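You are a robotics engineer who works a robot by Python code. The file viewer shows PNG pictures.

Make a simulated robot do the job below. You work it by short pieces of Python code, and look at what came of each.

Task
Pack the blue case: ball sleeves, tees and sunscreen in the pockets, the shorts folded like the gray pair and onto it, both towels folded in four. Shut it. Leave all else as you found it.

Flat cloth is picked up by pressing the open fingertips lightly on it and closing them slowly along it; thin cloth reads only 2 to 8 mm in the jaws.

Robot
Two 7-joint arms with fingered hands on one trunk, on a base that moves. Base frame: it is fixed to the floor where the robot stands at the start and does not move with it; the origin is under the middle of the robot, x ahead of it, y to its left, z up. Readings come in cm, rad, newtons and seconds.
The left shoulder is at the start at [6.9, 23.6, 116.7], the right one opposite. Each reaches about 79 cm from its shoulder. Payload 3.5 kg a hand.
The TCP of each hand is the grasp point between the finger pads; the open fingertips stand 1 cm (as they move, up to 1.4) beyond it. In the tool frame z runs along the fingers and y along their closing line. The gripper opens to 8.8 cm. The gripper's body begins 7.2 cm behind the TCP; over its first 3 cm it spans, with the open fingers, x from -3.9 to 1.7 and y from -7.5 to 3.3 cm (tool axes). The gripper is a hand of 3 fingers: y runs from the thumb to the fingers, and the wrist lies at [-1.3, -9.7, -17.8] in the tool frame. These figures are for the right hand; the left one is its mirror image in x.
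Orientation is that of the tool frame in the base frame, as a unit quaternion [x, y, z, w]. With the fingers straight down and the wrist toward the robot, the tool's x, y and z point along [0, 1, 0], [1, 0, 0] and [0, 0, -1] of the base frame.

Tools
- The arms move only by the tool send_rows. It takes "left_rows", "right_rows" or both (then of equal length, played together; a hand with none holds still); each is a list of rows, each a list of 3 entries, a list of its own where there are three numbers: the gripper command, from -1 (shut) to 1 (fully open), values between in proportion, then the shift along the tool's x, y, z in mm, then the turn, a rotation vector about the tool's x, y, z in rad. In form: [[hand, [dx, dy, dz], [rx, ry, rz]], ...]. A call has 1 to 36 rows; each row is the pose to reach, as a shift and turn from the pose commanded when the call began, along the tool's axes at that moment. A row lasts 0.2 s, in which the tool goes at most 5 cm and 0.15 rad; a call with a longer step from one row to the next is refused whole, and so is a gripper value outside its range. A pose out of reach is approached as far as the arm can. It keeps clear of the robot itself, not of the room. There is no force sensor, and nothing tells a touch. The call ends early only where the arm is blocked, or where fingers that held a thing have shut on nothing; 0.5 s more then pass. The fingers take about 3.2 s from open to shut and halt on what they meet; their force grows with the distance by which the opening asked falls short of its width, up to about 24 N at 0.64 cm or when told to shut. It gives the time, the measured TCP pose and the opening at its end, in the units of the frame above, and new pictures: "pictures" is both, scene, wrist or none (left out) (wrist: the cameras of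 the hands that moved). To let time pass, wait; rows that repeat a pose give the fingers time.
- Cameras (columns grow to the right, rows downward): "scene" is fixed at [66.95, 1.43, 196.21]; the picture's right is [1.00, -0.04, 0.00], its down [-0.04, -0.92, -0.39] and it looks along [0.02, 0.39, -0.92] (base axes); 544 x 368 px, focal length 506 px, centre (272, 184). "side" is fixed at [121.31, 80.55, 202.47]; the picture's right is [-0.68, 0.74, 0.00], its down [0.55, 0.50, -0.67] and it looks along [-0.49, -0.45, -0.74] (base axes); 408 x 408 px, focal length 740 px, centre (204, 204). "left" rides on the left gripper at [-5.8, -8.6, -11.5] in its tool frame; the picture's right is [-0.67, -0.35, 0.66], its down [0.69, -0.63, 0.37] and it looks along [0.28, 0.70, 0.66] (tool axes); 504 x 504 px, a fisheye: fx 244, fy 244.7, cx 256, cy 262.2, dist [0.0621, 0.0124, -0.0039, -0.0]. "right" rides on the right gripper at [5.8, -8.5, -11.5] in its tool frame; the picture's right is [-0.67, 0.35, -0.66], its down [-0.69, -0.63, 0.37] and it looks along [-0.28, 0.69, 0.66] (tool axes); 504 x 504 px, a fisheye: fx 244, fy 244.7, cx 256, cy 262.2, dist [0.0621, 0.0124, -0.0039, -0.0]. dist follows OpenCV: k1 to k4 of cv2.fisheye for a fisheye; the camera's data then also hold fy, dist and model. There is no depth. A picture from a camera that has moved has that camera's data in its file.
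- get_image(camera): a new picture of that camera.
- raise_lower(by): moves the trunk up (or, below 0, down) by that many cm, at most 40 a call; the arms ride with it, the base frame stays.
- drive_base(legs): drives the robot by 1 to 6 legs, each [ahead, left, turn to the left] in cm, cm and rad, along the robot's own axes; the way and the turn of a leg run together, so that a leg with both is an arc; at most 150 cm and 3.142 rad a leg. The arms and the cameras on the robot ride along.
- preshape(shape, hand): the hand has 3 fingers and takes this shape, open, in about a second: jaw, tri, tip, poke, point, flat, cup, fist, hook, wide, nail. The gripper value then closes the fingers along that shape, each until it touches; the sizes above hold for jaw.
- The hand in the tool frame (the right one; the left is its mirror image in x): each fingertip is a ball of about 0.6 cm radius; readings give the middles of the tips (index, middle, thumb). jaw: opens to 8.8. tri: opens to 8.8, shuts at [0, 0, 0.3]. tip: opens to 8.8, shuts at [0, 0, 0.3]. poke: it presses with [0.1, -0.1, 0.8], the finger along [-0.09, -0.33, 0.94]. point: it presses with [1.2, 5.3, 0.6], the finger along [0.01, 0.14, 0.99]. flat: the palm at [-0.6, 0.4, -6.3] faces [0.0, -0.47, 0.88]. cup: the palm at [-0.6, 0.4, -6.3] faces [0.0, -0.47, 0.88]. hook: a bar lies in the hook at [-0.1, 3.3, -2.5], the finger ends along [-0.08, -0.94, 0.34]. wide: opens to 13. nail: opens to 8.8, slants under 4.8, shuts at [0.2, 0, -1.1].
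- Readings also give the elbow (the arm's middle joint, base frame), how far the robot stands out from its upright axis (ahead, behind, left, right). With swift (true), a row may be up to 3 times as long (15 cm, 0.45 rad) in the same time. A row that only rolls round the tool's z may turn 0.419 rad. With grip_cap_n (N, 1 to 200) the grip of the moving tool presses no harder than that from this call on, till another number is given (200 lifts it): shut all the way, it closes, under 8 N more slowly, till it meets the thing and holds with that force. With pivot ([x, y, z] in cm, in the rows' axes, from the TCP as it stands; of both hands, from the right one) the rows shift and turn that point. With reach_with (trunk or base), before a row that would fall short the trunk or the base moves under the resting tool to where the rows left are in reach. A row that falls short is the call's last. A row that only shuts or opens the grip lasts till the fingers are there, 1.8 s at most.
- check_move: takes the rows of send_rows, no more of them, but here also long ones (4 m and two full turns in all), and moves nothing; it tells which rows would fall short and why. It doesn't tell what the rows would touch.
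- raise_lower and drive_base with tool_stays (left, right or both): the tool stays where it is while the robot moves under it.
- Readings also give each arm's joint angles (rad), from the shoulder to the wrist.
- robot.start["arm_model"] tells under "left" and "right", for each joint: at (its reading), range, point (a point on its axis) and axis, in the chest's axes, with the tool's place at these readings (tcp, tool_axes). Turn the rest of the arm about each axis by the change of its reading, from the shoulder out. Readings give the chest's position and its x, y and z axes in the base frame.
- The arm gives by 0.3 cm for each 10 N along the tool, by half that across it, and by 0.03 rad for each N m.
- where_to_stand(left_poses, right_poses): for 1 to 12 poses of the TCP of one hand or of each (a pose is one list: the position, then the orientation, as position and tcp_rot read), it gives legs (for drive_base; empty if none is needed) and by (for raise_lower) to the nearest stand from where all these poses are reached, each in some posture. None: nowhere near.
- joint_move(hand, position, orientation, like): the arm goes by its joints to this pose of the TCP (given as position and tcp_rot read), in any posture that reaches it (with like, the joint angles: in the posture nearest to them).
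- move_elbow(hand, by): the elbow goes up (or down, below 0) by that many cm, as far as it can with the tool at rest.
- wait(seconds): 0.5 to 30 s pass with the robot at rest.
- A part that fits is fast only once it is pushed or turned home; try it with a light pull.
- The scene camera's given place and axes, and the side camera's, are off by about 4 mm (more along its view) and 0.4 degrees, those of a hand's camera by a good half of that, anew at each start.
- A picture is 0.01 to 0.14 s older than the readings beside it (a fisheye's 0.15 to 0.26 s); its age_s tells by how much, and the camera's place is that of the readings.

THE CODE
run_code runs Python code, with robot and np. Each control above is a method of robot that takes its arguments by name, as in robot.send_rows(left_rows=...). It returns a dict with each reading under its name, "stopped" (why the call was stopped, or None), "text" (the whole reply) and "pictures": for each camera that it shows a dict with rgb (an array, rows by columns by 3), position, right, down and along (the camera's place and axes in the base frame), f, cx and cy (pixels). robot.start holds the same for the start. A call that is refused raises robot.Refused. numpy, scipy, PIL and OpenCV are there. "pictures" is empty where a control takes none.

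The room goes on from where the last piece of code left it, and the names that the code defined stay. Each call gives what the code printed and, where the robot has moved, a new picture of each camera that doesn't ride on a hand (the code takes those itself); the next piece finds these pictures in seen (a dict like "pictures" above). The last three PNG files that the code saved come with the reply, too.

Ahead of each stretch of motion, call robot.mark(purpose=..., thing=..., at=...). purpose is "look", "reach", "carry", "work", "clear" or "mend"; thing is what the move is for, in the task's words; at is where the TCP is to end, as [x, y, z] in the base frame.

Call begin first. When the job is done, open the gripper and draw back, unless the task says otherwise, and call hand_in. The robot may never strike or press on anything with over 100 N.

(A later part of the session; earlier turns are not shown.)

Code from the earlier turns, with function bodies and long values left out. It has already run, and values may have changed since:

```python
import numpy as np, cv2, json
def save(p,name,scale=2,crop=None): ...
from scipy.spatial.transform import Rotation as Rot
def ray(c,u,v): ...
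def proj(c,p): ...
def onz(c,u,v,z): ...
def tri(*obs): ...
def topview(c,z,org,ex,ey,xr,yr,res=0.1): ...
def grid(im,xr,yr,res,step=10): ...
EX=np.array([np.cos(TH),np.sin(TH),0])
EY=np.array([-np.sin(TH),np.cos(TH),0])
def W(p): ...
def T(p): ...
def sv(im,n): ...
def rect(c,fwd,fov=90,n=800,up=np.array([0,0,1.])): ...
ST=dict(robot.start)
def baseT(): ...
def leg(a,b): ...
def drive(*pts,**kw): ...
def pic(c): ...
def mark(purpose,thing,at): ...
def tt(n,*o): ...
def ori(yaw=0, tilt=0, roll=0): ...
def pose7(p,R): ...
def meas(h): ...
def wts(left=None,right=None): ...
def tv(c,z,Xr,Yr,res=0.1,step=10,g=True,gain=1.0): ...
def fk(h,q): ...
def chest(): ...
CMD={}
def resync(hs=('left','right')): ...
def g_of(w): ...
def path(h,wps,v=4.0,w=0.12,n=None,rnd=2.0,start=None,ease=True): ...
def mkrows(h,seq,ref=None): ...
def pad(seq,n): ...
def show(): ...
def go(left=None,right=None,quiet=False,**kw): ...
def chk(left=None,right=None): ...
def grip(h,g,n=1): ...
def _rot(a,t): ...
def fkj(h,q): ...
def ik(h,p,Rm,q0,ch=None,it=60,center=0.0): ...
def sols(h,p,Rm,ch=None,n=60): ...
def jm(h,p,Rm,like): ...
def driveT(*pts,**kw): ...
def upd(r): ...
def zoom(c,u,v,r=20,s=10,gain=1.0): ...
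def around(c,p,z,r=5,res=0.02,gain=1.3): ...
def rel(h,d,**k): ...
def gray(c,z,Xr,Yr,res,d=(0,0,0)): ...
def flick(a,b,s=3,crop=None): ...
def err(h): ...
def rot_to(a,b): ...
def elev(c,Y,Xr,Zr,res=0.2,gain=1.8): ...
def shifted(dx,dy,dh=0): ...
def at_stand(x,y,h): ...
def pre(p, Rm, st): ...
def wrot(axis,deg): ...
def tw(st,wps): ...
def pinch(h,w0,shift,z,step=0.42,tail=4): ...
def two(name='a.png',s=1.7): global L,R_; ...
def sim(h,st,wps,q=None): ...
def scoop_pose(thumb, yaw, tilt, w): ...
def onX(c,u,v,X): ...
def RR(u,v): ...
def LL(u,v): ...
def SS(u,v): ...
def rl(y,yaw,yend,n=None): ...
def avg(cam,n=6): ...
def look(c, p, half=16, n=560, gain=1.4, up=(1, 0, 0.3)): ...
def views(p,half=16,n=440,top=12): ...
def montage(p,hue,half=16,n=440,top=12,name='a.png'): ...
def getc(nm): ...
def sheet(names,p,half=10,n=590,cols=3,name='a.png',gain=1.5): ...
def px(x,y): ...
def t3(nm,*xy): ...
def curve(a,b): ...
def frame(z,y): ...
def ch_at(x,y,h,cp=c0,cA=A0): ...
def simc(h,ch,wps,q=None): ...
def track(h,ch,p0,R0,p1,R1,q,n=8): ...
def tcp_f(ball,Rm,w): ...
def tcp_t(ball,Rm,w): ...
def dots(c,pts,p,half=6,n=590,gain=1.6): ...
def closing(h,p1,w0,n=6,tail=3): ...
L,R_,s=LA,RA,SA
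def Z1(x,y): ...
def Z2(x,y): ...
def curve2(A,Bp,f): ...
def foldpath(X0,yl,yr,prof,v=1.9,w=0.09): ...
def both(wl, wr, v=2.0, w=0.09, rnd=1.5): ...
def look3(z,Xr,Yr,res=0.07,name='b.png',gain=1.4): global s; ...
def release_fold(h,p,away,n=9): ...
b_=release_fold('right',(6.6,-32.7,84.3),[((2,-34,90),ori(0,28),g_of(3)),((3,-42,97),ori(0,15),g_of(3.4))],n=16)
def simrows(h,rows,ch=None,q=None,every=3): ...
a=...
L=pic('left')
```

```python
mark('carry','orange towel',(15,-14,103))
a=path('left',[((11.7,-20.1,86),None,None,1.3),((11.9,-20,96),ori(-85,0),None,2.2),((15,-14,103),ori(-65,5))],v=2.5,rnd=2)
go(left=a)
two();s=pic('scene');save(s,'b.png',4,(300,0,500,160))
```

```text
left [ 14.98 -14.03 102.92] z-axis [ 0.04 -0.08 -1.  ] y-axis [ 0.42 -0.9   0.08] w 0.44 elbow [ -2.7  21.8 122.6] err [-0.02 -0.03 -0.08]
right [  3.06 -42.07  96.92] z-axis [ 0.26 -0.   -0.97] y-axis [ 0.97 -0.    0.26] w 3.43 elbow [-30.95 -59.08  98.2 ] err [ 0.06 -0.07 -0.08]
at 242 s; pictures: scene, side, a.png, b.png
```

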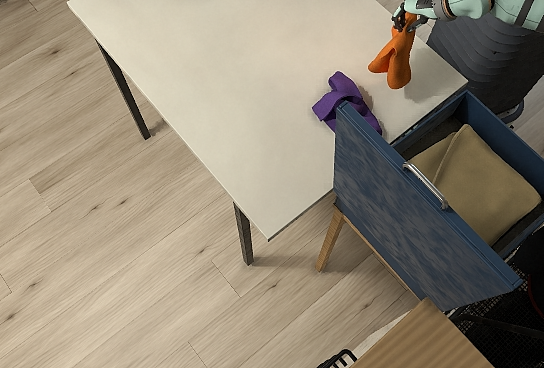

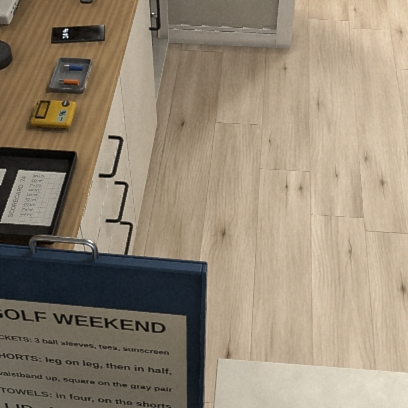

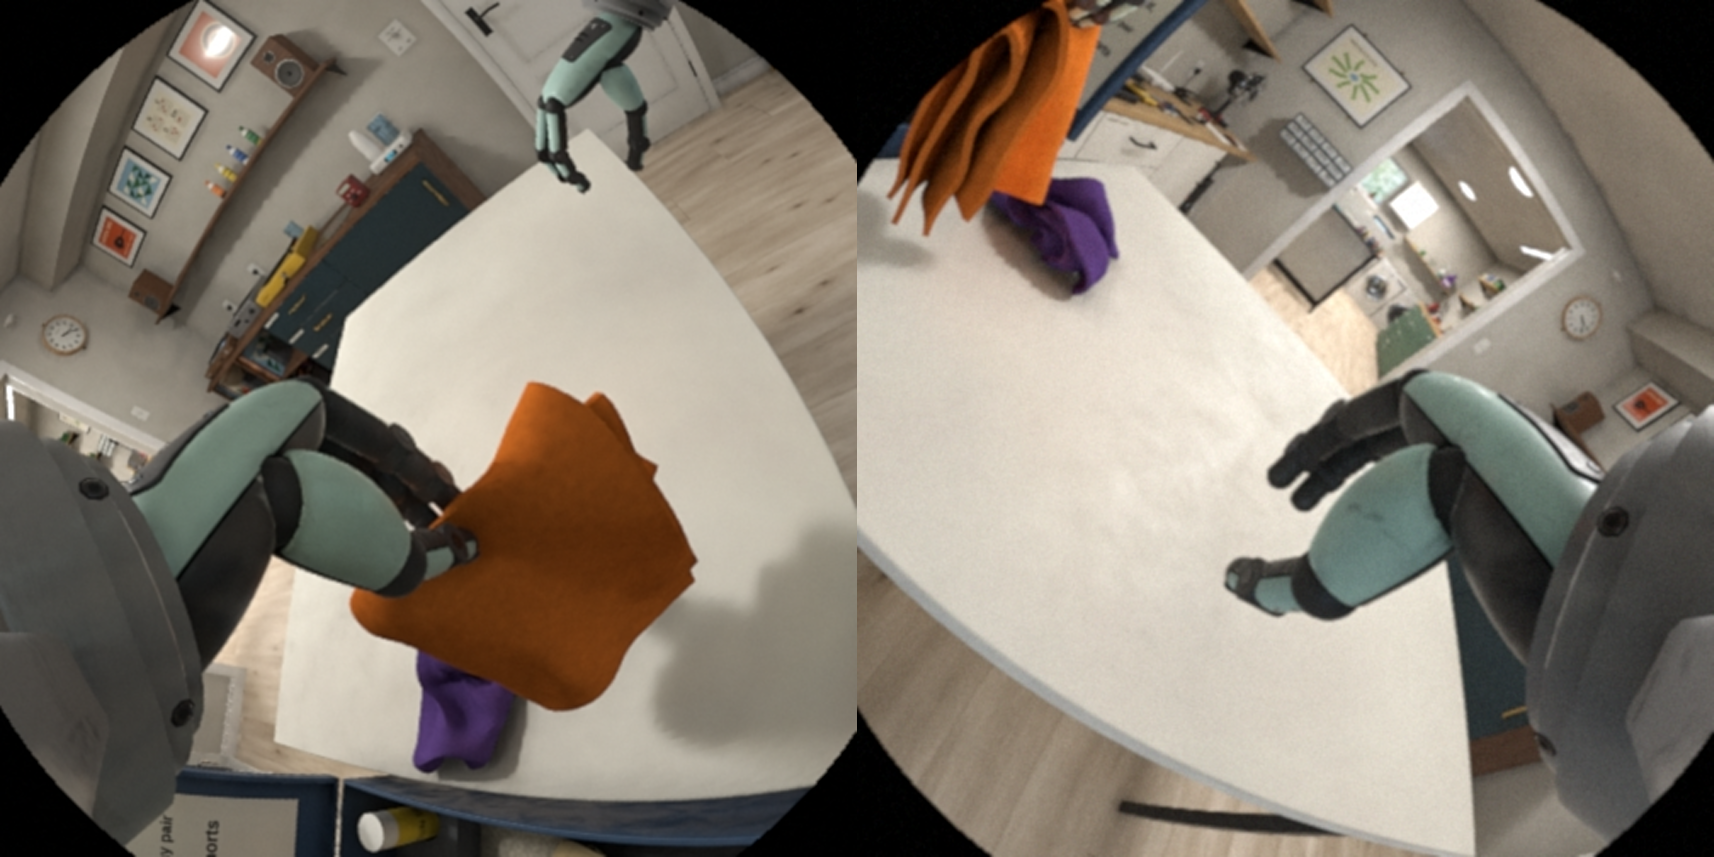

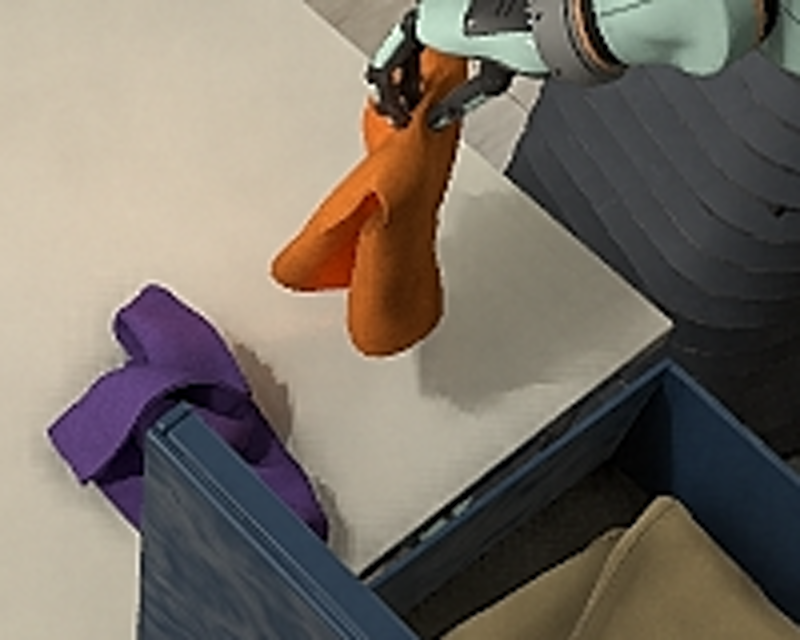

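```python
P36=dict(L=L,R=R_,S=s)
sheet([R_,L,s],(15,-14,97),half=12,gain=1.6)
```

```text
at 242 s; pictures: a.png
```

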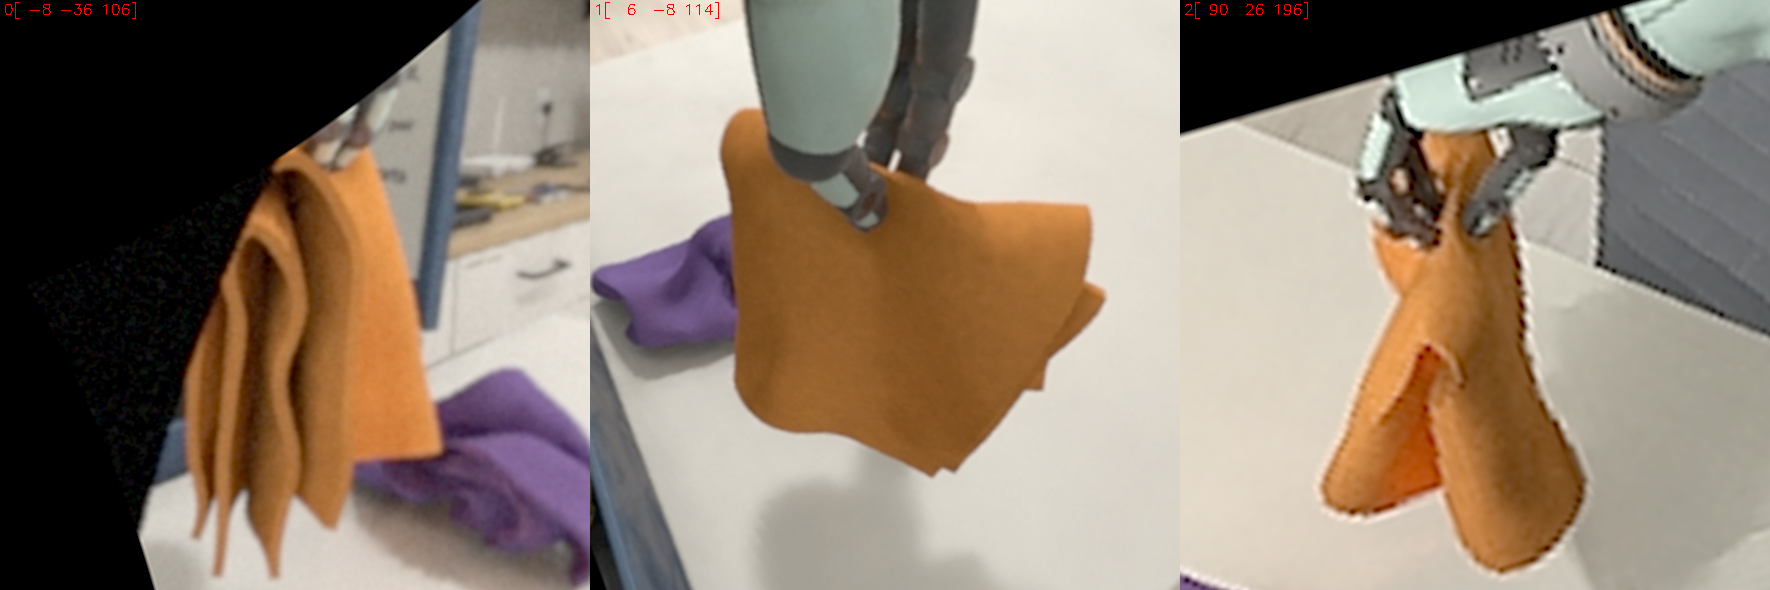

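```python
p0,R0=meas('left');Rh=ori(-65)
def loc(nm,*xy):
    p=t3(nm,*xy);print('    hand frame (fwd,left,up)',Rot.from_euler('z',65,degrees=True).apply(p-p0))
loc('outer thumb-side',(197,540),(935,474))
loc('inner thumb-side',(218,576),(955,470))
loc('inner finger-side',(275,577),(1043,390))
loc('outer finger-side',(333,528),(1105,297))
loc('closed finger-side',(441,453),(1325,490))
loc('closed thumb-side',(745,405),(1500,572))
loc('ridge open end',(287,155),(1087,208))
loc('ridge closed end',(735,112),(1430,345))
```

```text
outer thumb-side [  9.66 -13.58  87.86] [0.15, 0.15]
    hand frame (fwd,left,up) [ -2.66  -4.63 -15.06]
inner thumb-side [  9.48 -14.86  86.88] [0.26, 0.26]
    hand frame (fwd,left,up) [ -1.58  -5.33 -16.04]
inner finger-side [  8.96 -19.75  89.91] [0.69, 0.69]
    hand frame (fwd,left,up) [  2.63  -7.87 -13.01]
outer finger-side [  9.4  -22.82  93.62] [1.66, 1.66]
    hand frame (fwd,left,up) [ 5.6  -8.77 -9.3 ]
closed finger-side [ 21.25 -17.54  88.88] [0.17, 0.17]
    hand frame (fwd,left,up) [  5.83   4.2  -14.04]
closed thumb-side [19.54 -8.45 86.32] [1.68, 1.68]
    hand frame (fwd,left,up) [ -3.14   6.49 -16.6 ]
ridge open end [ 10.65 -18.   103.34] [0.16, 0.16]
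    hand frame (fwd,left,up) [ 1.76 -5.6   0.42]
ridge closed end [ 21.99 -12.02 102.24] [0.12, 0.12]
    hand frame (fwd,left,up) [ 1.14  7.21 -0.68]
at 242 s; pictures: none, as the robot has not moved
```

```python
mark('carry','orange towel',(27.5,27.2,93))
a=path('left',[((21,6,103),ori(-35,14)),((27,25,100),ori(-2,26)),((28,27.2,95.5),ori(0,28),None,1.8),((27.5,27.2,93),None,None,1.2)],v=3,w=0.09,rnd=2.5)
r=chk(left=a);simrows('left',a,every=5)
if 'every row' in r['text']:
    go(left=a);two();s=pic('scene')
    sv(np.hstack([tv(L,77,(0,46),(-2,40),0.07,5,gain=1.5),tv(s,77,(0,46),(-2,40),0.07,5,gain=1.5)]),'b.png')
```

```text
every row is in reach
left fingertips at the last pose, as now bent (base frame): [[115.9, 38.2, 93.1], [116.6, 37.0, 93.1], [117.3, 38.7, 92.5]]
l [ 15.47 -12.44 103.  ] [ 1.61  1.25 -1.39  1.78  1.91 -0.83  0.28] 0.0 el [ -3.27  22.85 122.41]
l [ 19.71   1.71 103.  ] [ 1.46  1.59 -1.38  1.86  1.71 -0.63  0.42] 0.0 el [-10.09  30.71 123.02]
l [ 24.03  15.6  101.48] [ 1.27  1.76 -1.38  1.79  1.18 -0.4   0.88] 0.0 el [-14.62  33.77 123.19]
l [27.55 26.21 97.52] [ 0.93  1.71 -1.2   1.59  0.43 -0.36  1.67] 0.0 el [-14.68  34.4  120.32]
l [27.5 27.2 93. ] [ 0.71  1.62 -1.03  1.53  0.16 -0.37  1.87] 0.0 el [-14.38  34.57 116.98]
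left [27.57 27.16 92.97] z-axis [ 0.47 -0.   -0.88] y-axis [ 0.88 -0.    0.47] w 0.35 elbow [-14.23  34.56 117.9 ] err [ 0.07 -0.04 -0.03]
right [  3.07 -41.98  96.93] z-axis [ 0.26 -0.   -0.97] y-axis [ 0.97 -0.    0.26] w 3.43 elbow [-31.03 -59.02  98.3 ] err [ 0.07  0.02 -0.07]
at 248 s; pictures: scene, side, a.png, b.png
```

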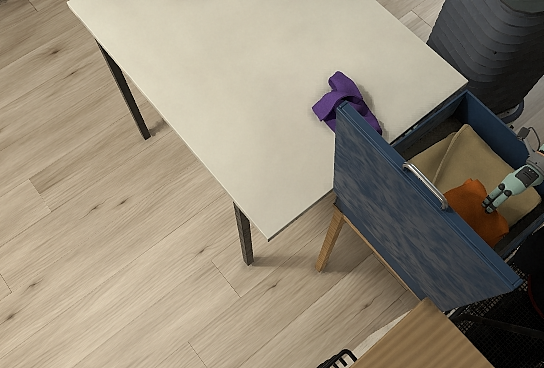

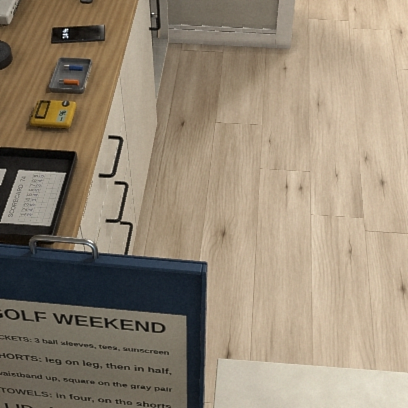

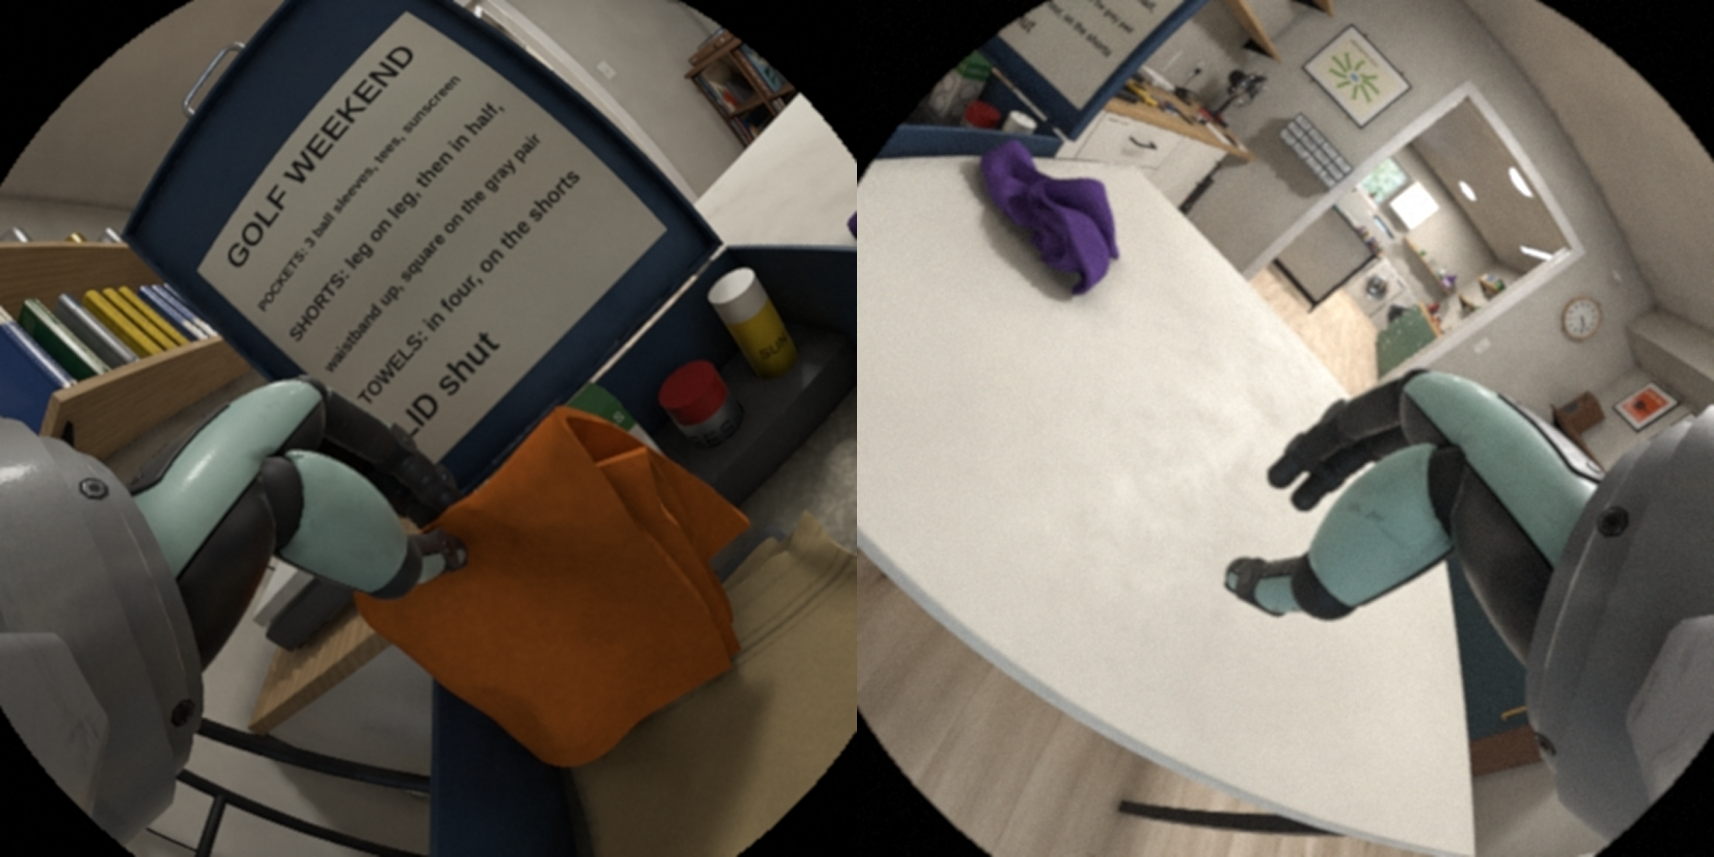

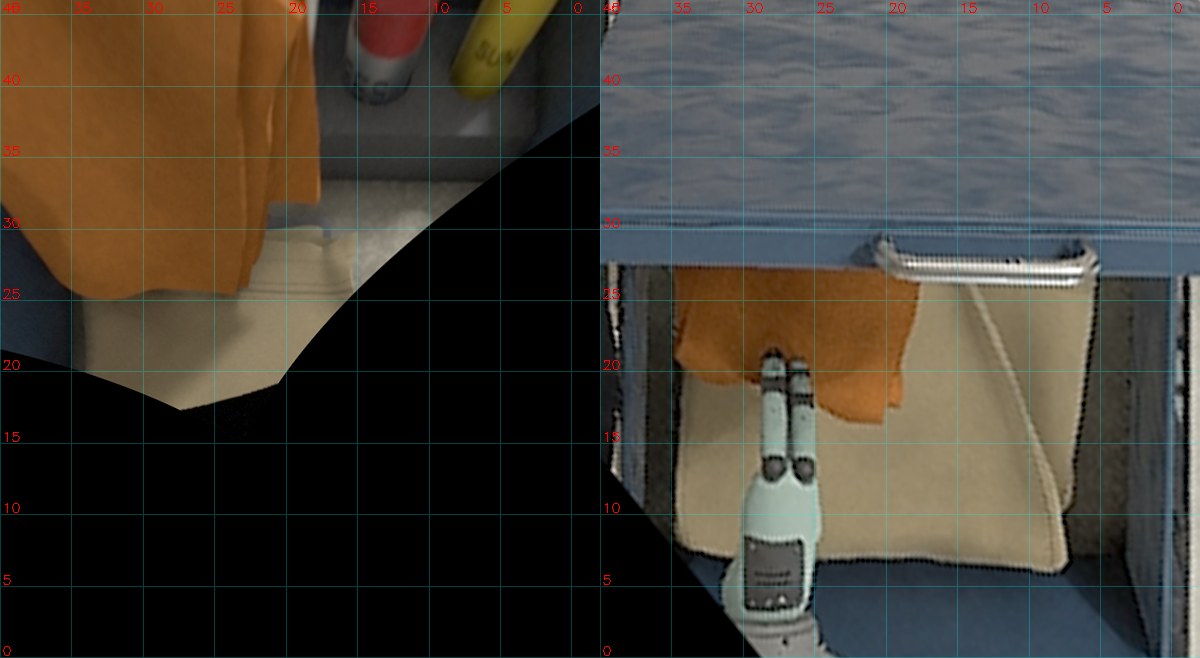

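```python
mark('carry','orange towel',(12.2,27.2,80.2))
a=path('left',[((26.7,27.2,91.7),ori(0,28),None,1.0),((22.5,27.2,90.7),ori(0,28)),((18,27.2,87),ori(0,25)),((14,27.2,82.8),ori(0,18)),((12.2,27.2,80.2),ori(0,13),None,1.2)],v=1.7,w=0.08,rnd=1)
r=chk(left=a);simrows('left',a,every=5)
if 'every row' in r['text']:
    go(left=a);L=pic('left');s=pic('scene');save(L,'a.png',2)
    sv(np.hstack([tv(L,78,(0,46),(-2,40),0.06,5,gain=1.5),tv(s,78,(0,46),(-2,40),0.06,5,gain=1.5)]),'b.png')
```

```text
every row is in reach
left fingertips at the last pose, as now bent (base frame): [[128.2, 47.6, 80.0], [128.6, 46.1, 79.9], [129.9, 47.6, 79.9]]
l [27.22 27.2  92.55] [ 0.76  1.62 -1.11  1.53  0.08 -0.38  1.98] 0.0 el [-14.22  34.54 117.36]
l [20.79 27.2  89.29] [ 0.39  1.7  -0.88  1.74 -0.14 -0.51  2.25] 0.0 el [-17.66  36.28 117.82]
l [14.82 27.2  83.66] [ 0.18  1.69 -0.8   1.82 -0.13 -0.54  2.25] 0.0 el [-19.22  36.99 117.01]
l [12.2 27.2 80.2] [ 0.16  1.65 -0.82  1.82 -0.   -0.51  2.1 ] 0.0 el [-19.4   37.09 115.87]
left [12.25 27.14 80.17] z-axis [ 0.22  0.   -0.97] y-axis [ 0.97 -0.    0.22] w 0.33 elbow [-18.3   36.65 117.3 ] err [ 0.05 -0.06 -0.03]
right [  3.06 -42.    96.93] z-axis [ 0.26 -0.   -0.97] y-axis [ 0.97 -0.    0.26] w 3.43 elbow [-31.03 -59.02  98.3 ] err [ 0.06  0.   -0.07]
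at 251 s; pictures: scene, side, a.png, b.png
```

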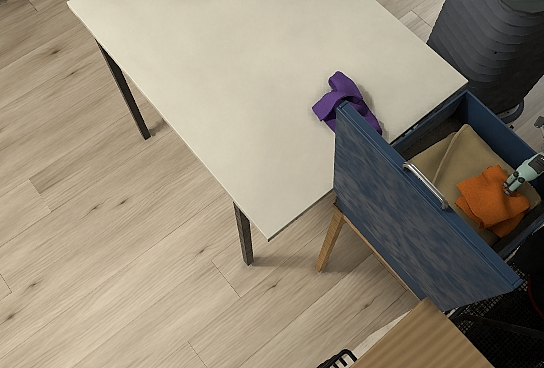

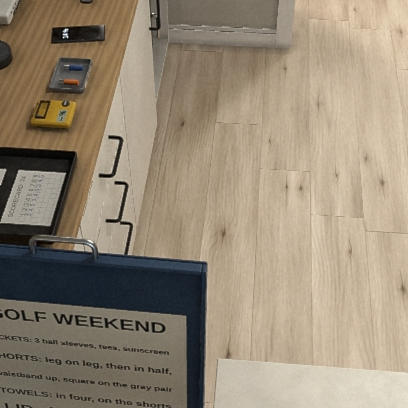

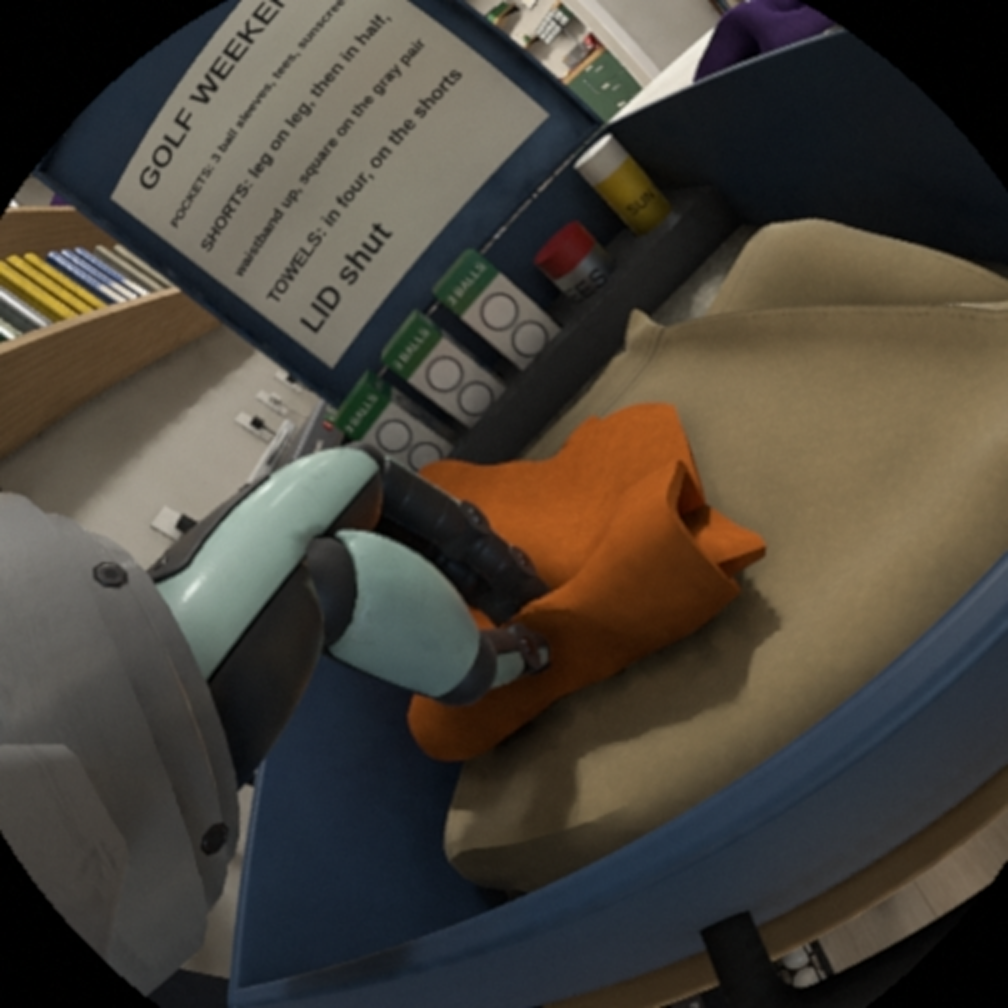

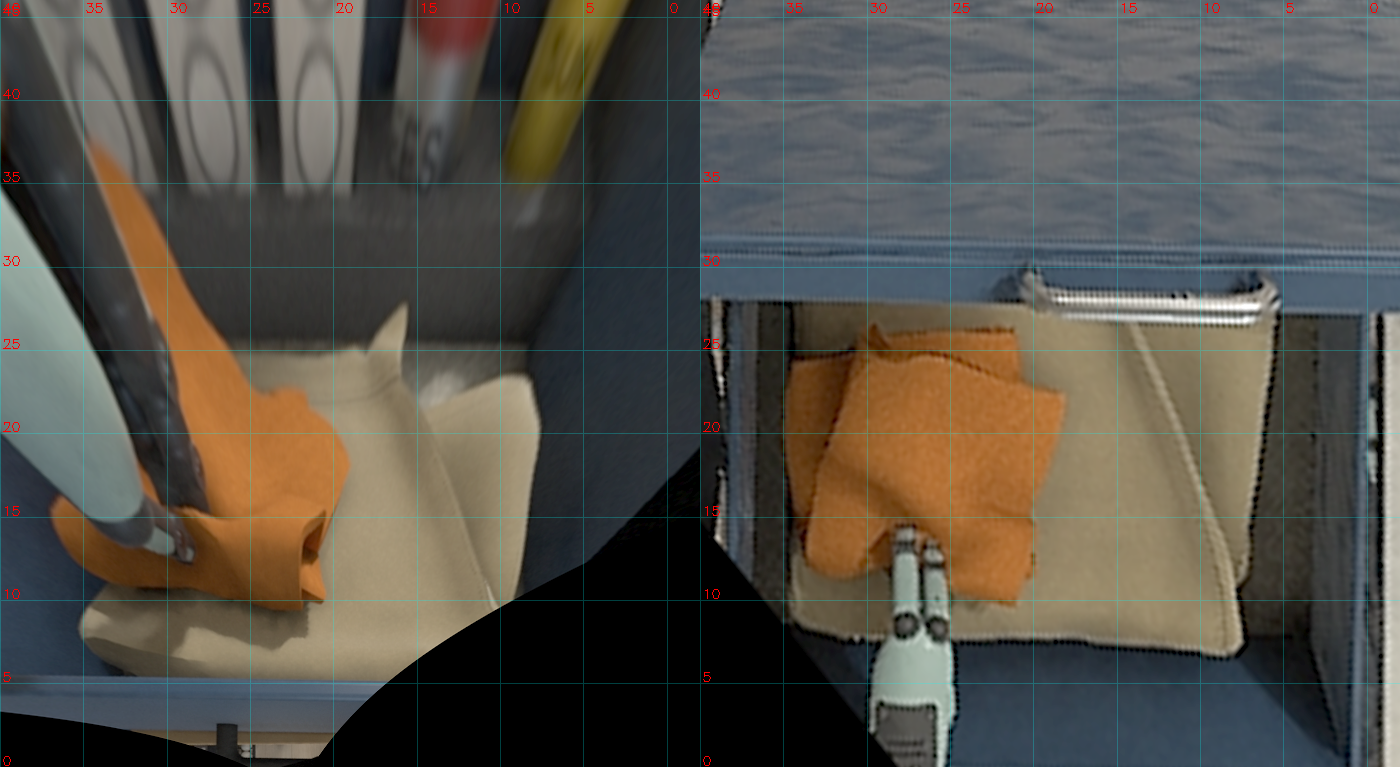

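```python
mark('clear','orange towel',(13,25,95))
p,Rm=CMD['left']
s1=[(g_of(1.6),p+[0,0,-0.2],Rm),(g_of(2.4),p+[0,0,-0.3],Rm),(g_of(3),p+[0,0,-0.2],Rm),(g_of(3.2),p+[0,0,0.1],Rm),(g_of(3.2),p+[-0.1,0,0.8],Rm)]
a=s1+path('left',[(p+[-0.5,0,6],None,g_of(3.4),2),((13,25,95),ori(0,5),g_of(4))],v=3,start=(s1[-1][1],Rm,s1[-1][0]))
go(left=a);L=avg('left',2);s=avg('scene',3);save(L,'a.png',2)
sv(np.hstack([tv(L,78,(0,46),(-2,40),0.06,5,gain=1.5),tv(s,78,(0,46),(-2,40),0.06,5,gain=1.5)]),'b.png')
P37=dict(L=L,S=s)
```

```text
left [12.99 24.97 95.03] z-axis [ 0.09  0.   -1.  ] y-axis [ 1.   -0.    0.09] w 3.87 elbow [-20.92  35.   127.8 ] err [-0.01 -0.03  0.03]
right [  3.07 -41.99  96.93] z-axis [ 0.26 -0.   -0.97] y-axis [ 0.97 -0.    0.26] w 3.43 elbow [-31.03 -59.02  98.3 ] err [ 0.07  0.01 -0.07]
at 254 s; pictures: scene, side, a.png, b.png
```

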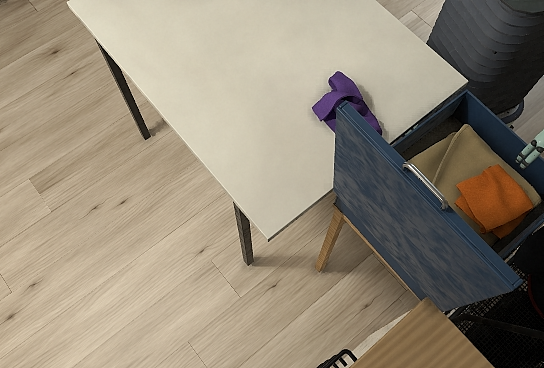

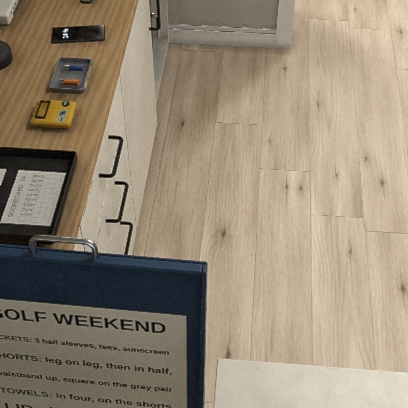

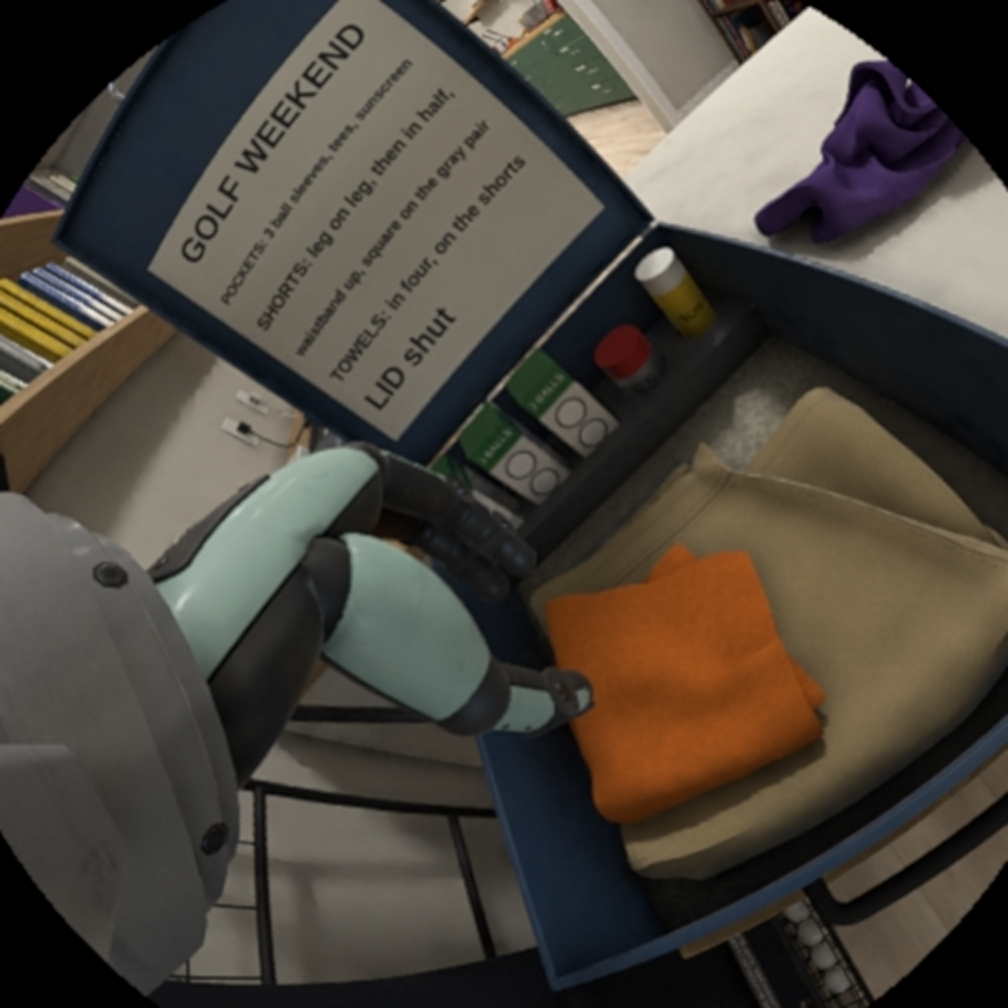

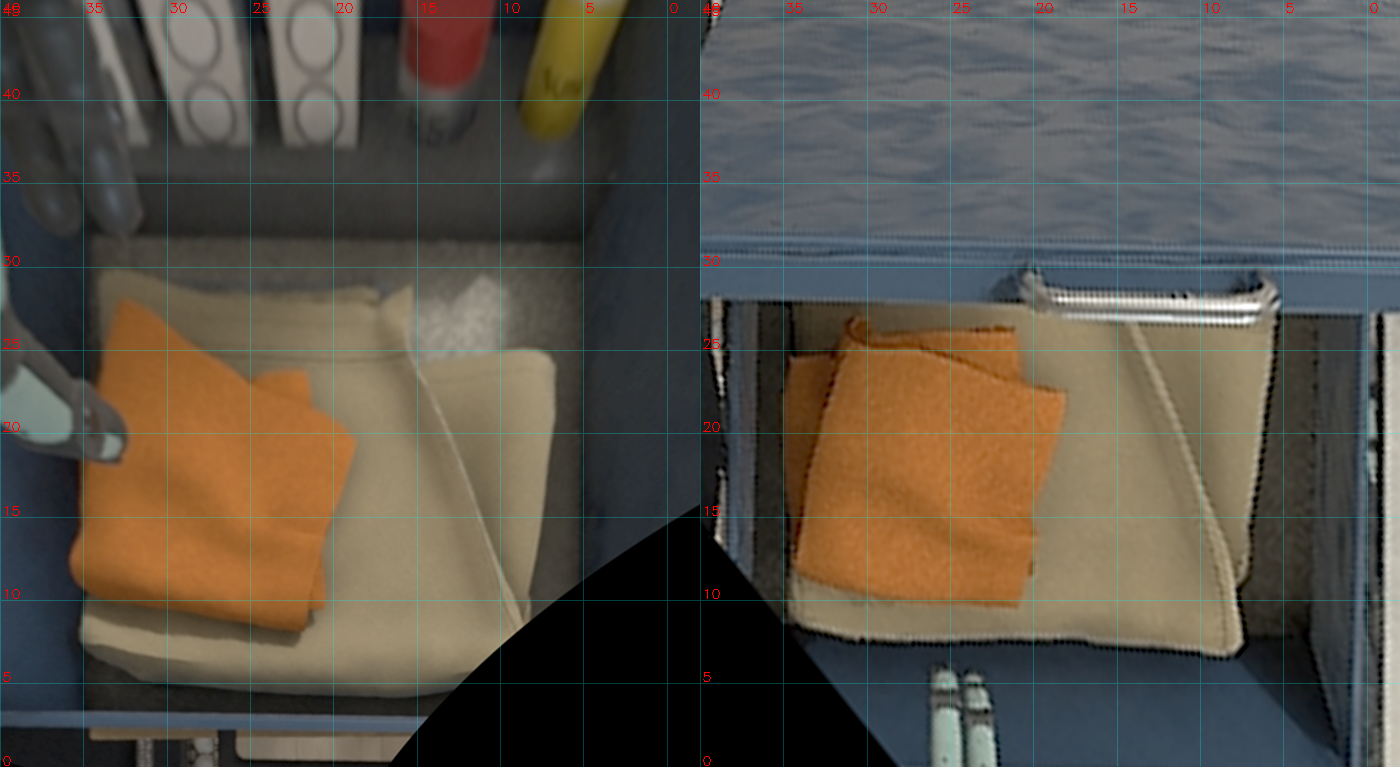

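```python
sheet([L,s],(19,27,78),half=12,n=880,cols=2,gain=1.9)
```

```text
at 254 s; pictures: a.png
```

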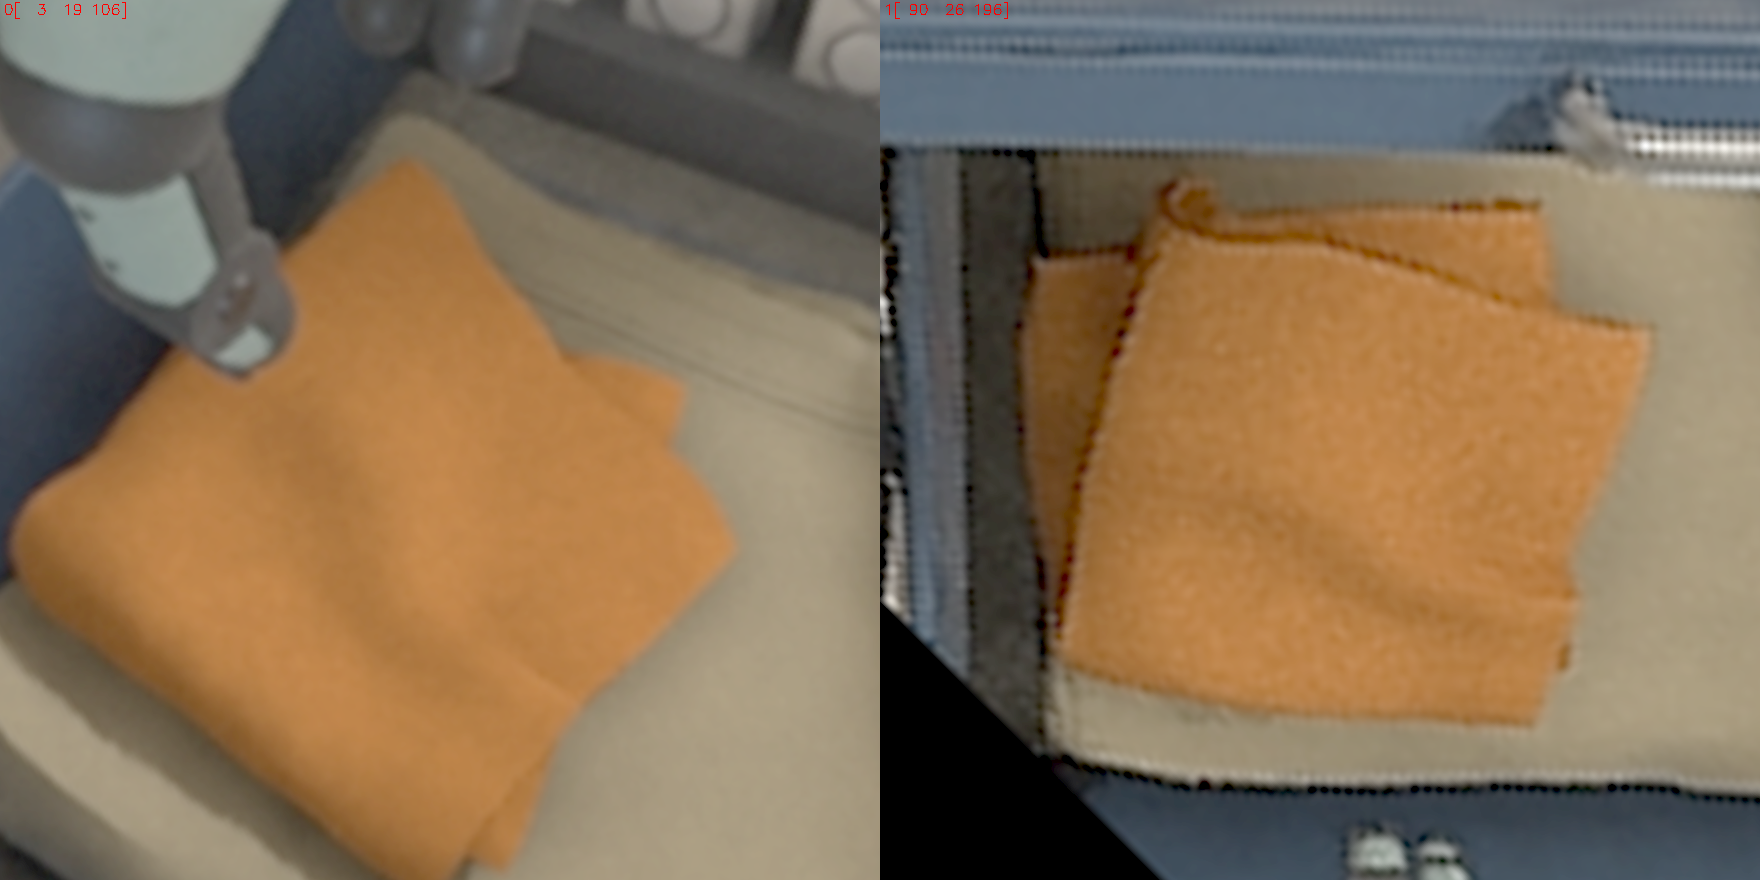

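```python
def shifted_cam(c,d):
    c=dict(c);c['position']=np.array(c['position'],float)+d[0]*EX+d[1]*EY;return c
# calibrate scene offset on points known from the hand cameras
sc=shifted_cam(s,(-0.7,0.3))
def t2(nm,a,b):
    o=px(*a);q=px(*b);return tt(nm,o,(sc,q[1],q[2]))
t2('top open corner',(736,545),(1652,328))
t2('bottom open corner',(686,385),(1540,205))
t2('top closed corner',(410,160),(1165,205))
t2('kink',(12,535),(1060,660))
t2('fold open end',(440,879),(1535,722))
t2('inner fold end',(510,868),(1568,665))
t2('side mid',(585,700),(1578,600))
for z in (76,77): print(T(onz(sc,*px(1035,262)[1:],z)))
```

```text
top open corner [20.73 18.44 76.09] [0.23, 0.23]
bottom open corner [24.8  21.58 76.6 ] [0.19, 0.19]
top closed corner [26.43 31.53 79.8 ] [0.21, 0.21]
kink [11.28 34.82 78.68] [0.34, 0.34]
fold open end [ 8.82 21.5  77.79] [0.3, 0.3]
inner fold end [ 9.99 20.41 76.57] [0.15, 0.15]
side mid [13.67 20.32 78.89] [0.17, 0.17]
[22.7  35.05 76.  ]
[23.25 34.98 77.  ]
at 254 s; pictures: none, as the robot has not moved
```

```python
RM=ori(-75,-22)
mark('mend','orange towel',(16.8,20.3,78.5))
a=path('left',[((16,19.5,88),RM,g_of(3)),((16.3,18.8,83),RM,g_of(3),2)],v=2.5,w=0.12)
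r=chk(left=a);simrows('left',a,every=5)
if 'every row' in r['text']:
    go(left=a);L=avg('left',2);s=avg('scene',2);save(L,'b.png',2)
    P38=dict(L=L,S=s)
    sheet([L,P37['L'],shifted_cam(P37['S'],(-0.7,0.3))],(17,21,77.5),half=8,gain=1.9)
```

```text
every row is in reach
left fingertips at the last pose, as now bent (base frame): [[119.3, 53.5, 81.8], [118.3, 52.5, 81.7], [122.8, 50.2, 83.7]]
l [13.13 24.75 94.69] [ 0.45  2.01 -0.82  1.97  1.21 -0.49  1.14] 0.0 el [-20.48  35.16 126.92]
l [14.35 22.52 91.84] [ 0.54  1.77 -0.75  1.74  1.92 -0.78  0.05] 0.0 el [-17.24  35.69 120.73]
l [15.57 20.28 88.99] [ 0.72  1.47 -0.74  1.48  2.11 -1.32 -0.38] 0.0 el [-12.14  33.12 114.13]
l [16.3 18.8 83. ] [ 0.74  1.26 -0.75  1.31  2.03 -1.43 -0.53] 0.0 el [ -9.71  30.24 109.24]
left [16.29 18.71 82.94] z-axis [-0.09  0.36 -0.93] y-axis [ 0.24 -0.9  -0.37] w 3.01 elbow [ -9.55  30.64 110.8 ] err [-0.01 -0.09 -0.06]
right [  3.07 -42.    96.93] z-axis [ 0.26 -0.   -0.97] y-axis [ 0.97 -0.    0.26] w 3.43 elbow [-30.95 -59.08  98.2 ] err [ 0.07 -0.   -0.07]
at 258 s; pictures: scene, side, b.png, a.png
```

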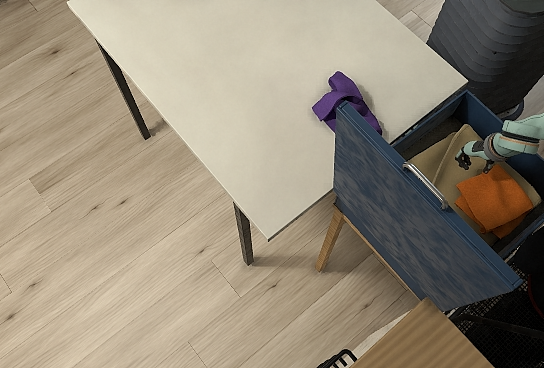

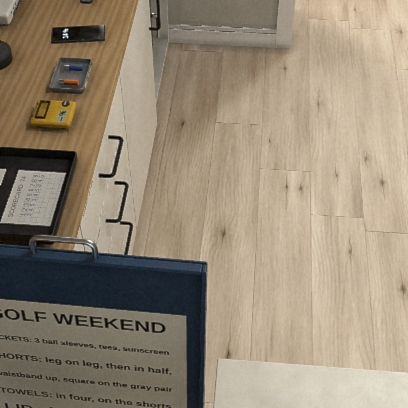

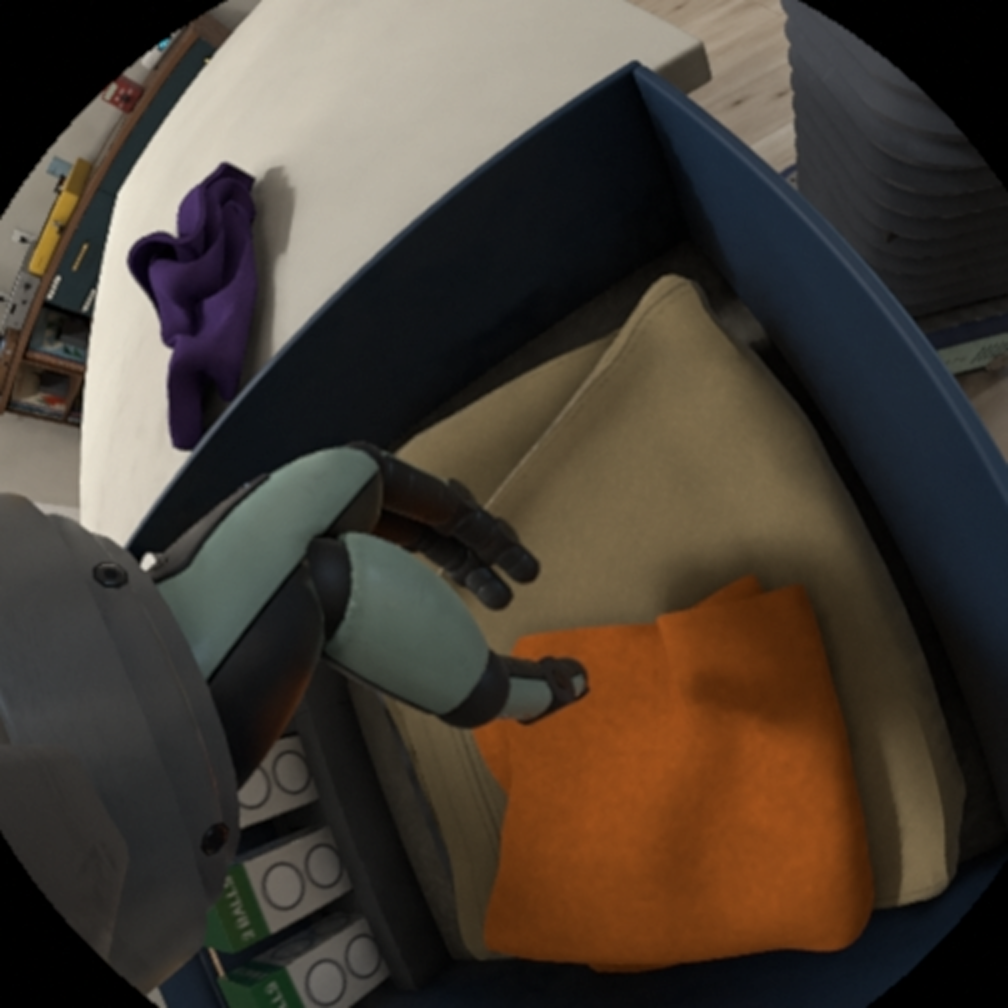

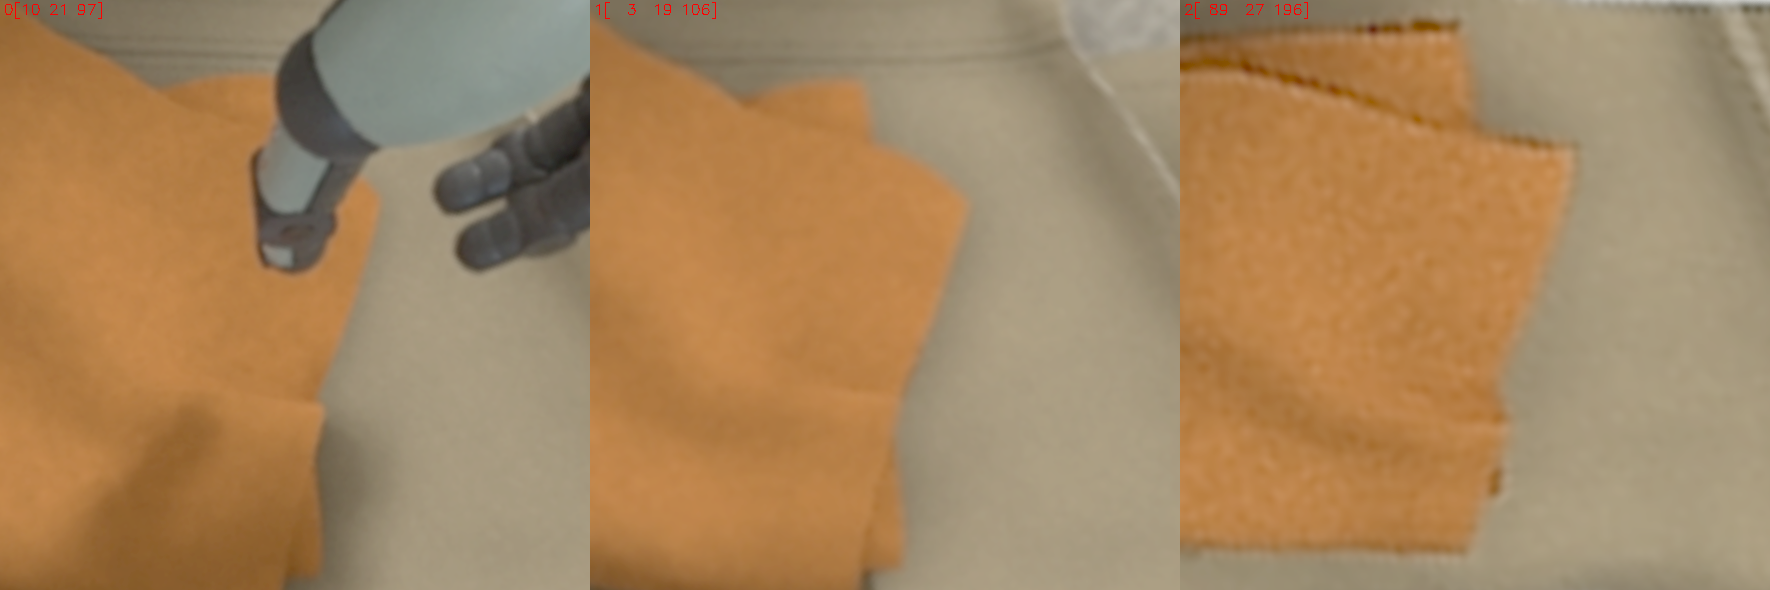

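```python
t3('corner',(380,200),(969,205),(1577,150))
t3('crest',(325,405),(900,400),(1508,425))
t3('inner fold',(322,572),(903,567),(1500,493))
t3('inner corner',(865,82),(1460,25))
curve([(1500,385),(1520,335),(1545,270),(1562,210)],[(380,200),(362,280),(342,345),(322,398)])
curve([(1500,385),(1520,335),(1545,270),(1562,210)],[(969,205),(948,280),(925,345),(903,398)])
# shorts' surface height: seam point near the waistband
print(ST['left_fingertips'] if 'left_fingertips' in ST else [k for k in ST if 'tip' in k])
```

```text
corner [20.6  18.39 76.04] [0.04, 0.21, 0.23]
crest [13.57 20.31 78.78] [0.11, 0.24, 0.16]
inner fold [ 9.88 20.39 76.56] [0.07, 0.21, 0.15]
inner corner [24.77 21.5  76.54] [0.16, 0.16]
[14.17 20.3  77.67] [0.01, 0.01]
[15.63 19.75 77.44] [0.01, 0.01]
[17.78 19.1  77.6 ] [0.0, 0.0]
[19.63 18.64 77.57] [0.0, 0.0]
[14.35 20.32 77.94] [0.01, 0.01]
[15.84 19.77 77.79] [0.0, 0.0]
[17.88 19.11 77.77] [0.0, 0.0]
[19.62 18.65 77.55] [0.0, 0.0]
[[-0.5, 2.03, 0.25], [0.75, 2.14, 0.28], [-0.04, -2.27, 0.32]]
at 258 s; pictures: none, as the robot has not moved
```

```python
RM=ori(-75,-32)
p0=tcp_f((17.1,17.7,76.35),RM,3.0);p1=tcp_f((16.6,19.85,76.25),RM,3.0)
a=path('left',[(p0+[0,0,1.2],RM,g_of(3),1.6),(p0,RM,None,0.8),(p1,RM,None,0.6)],v=1.2,w=0.08,rnd=0.4)
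go(left=a);L=pic('left');s=pic('scene')
sheet([L,shifted_cam(s,(-0.7,0.3))],(17,21,77.5),half=9,n=800,cols=2,gain=1.9)
```

```text
left [16.22 21.32 77.65] z-axis [-0.14  0.51 -0.85] y-axis [ 0.22 -0.82 -0.53] w 3.01 elbow [ -8.26  28.53 108.1 ] err [ 0.04 -0.1   0.03]
right [  3.06 -42.02  96.93] z-axis [ 0.26 -0.   -0.97] y-axis [ 0.97 -0.    0.26] w 3.43 elbow [-30.95 -59.08  98.2 ] err [ 0.06 -0.02 -0.07]
at 260 s; pictures: scene, side, a.png
```

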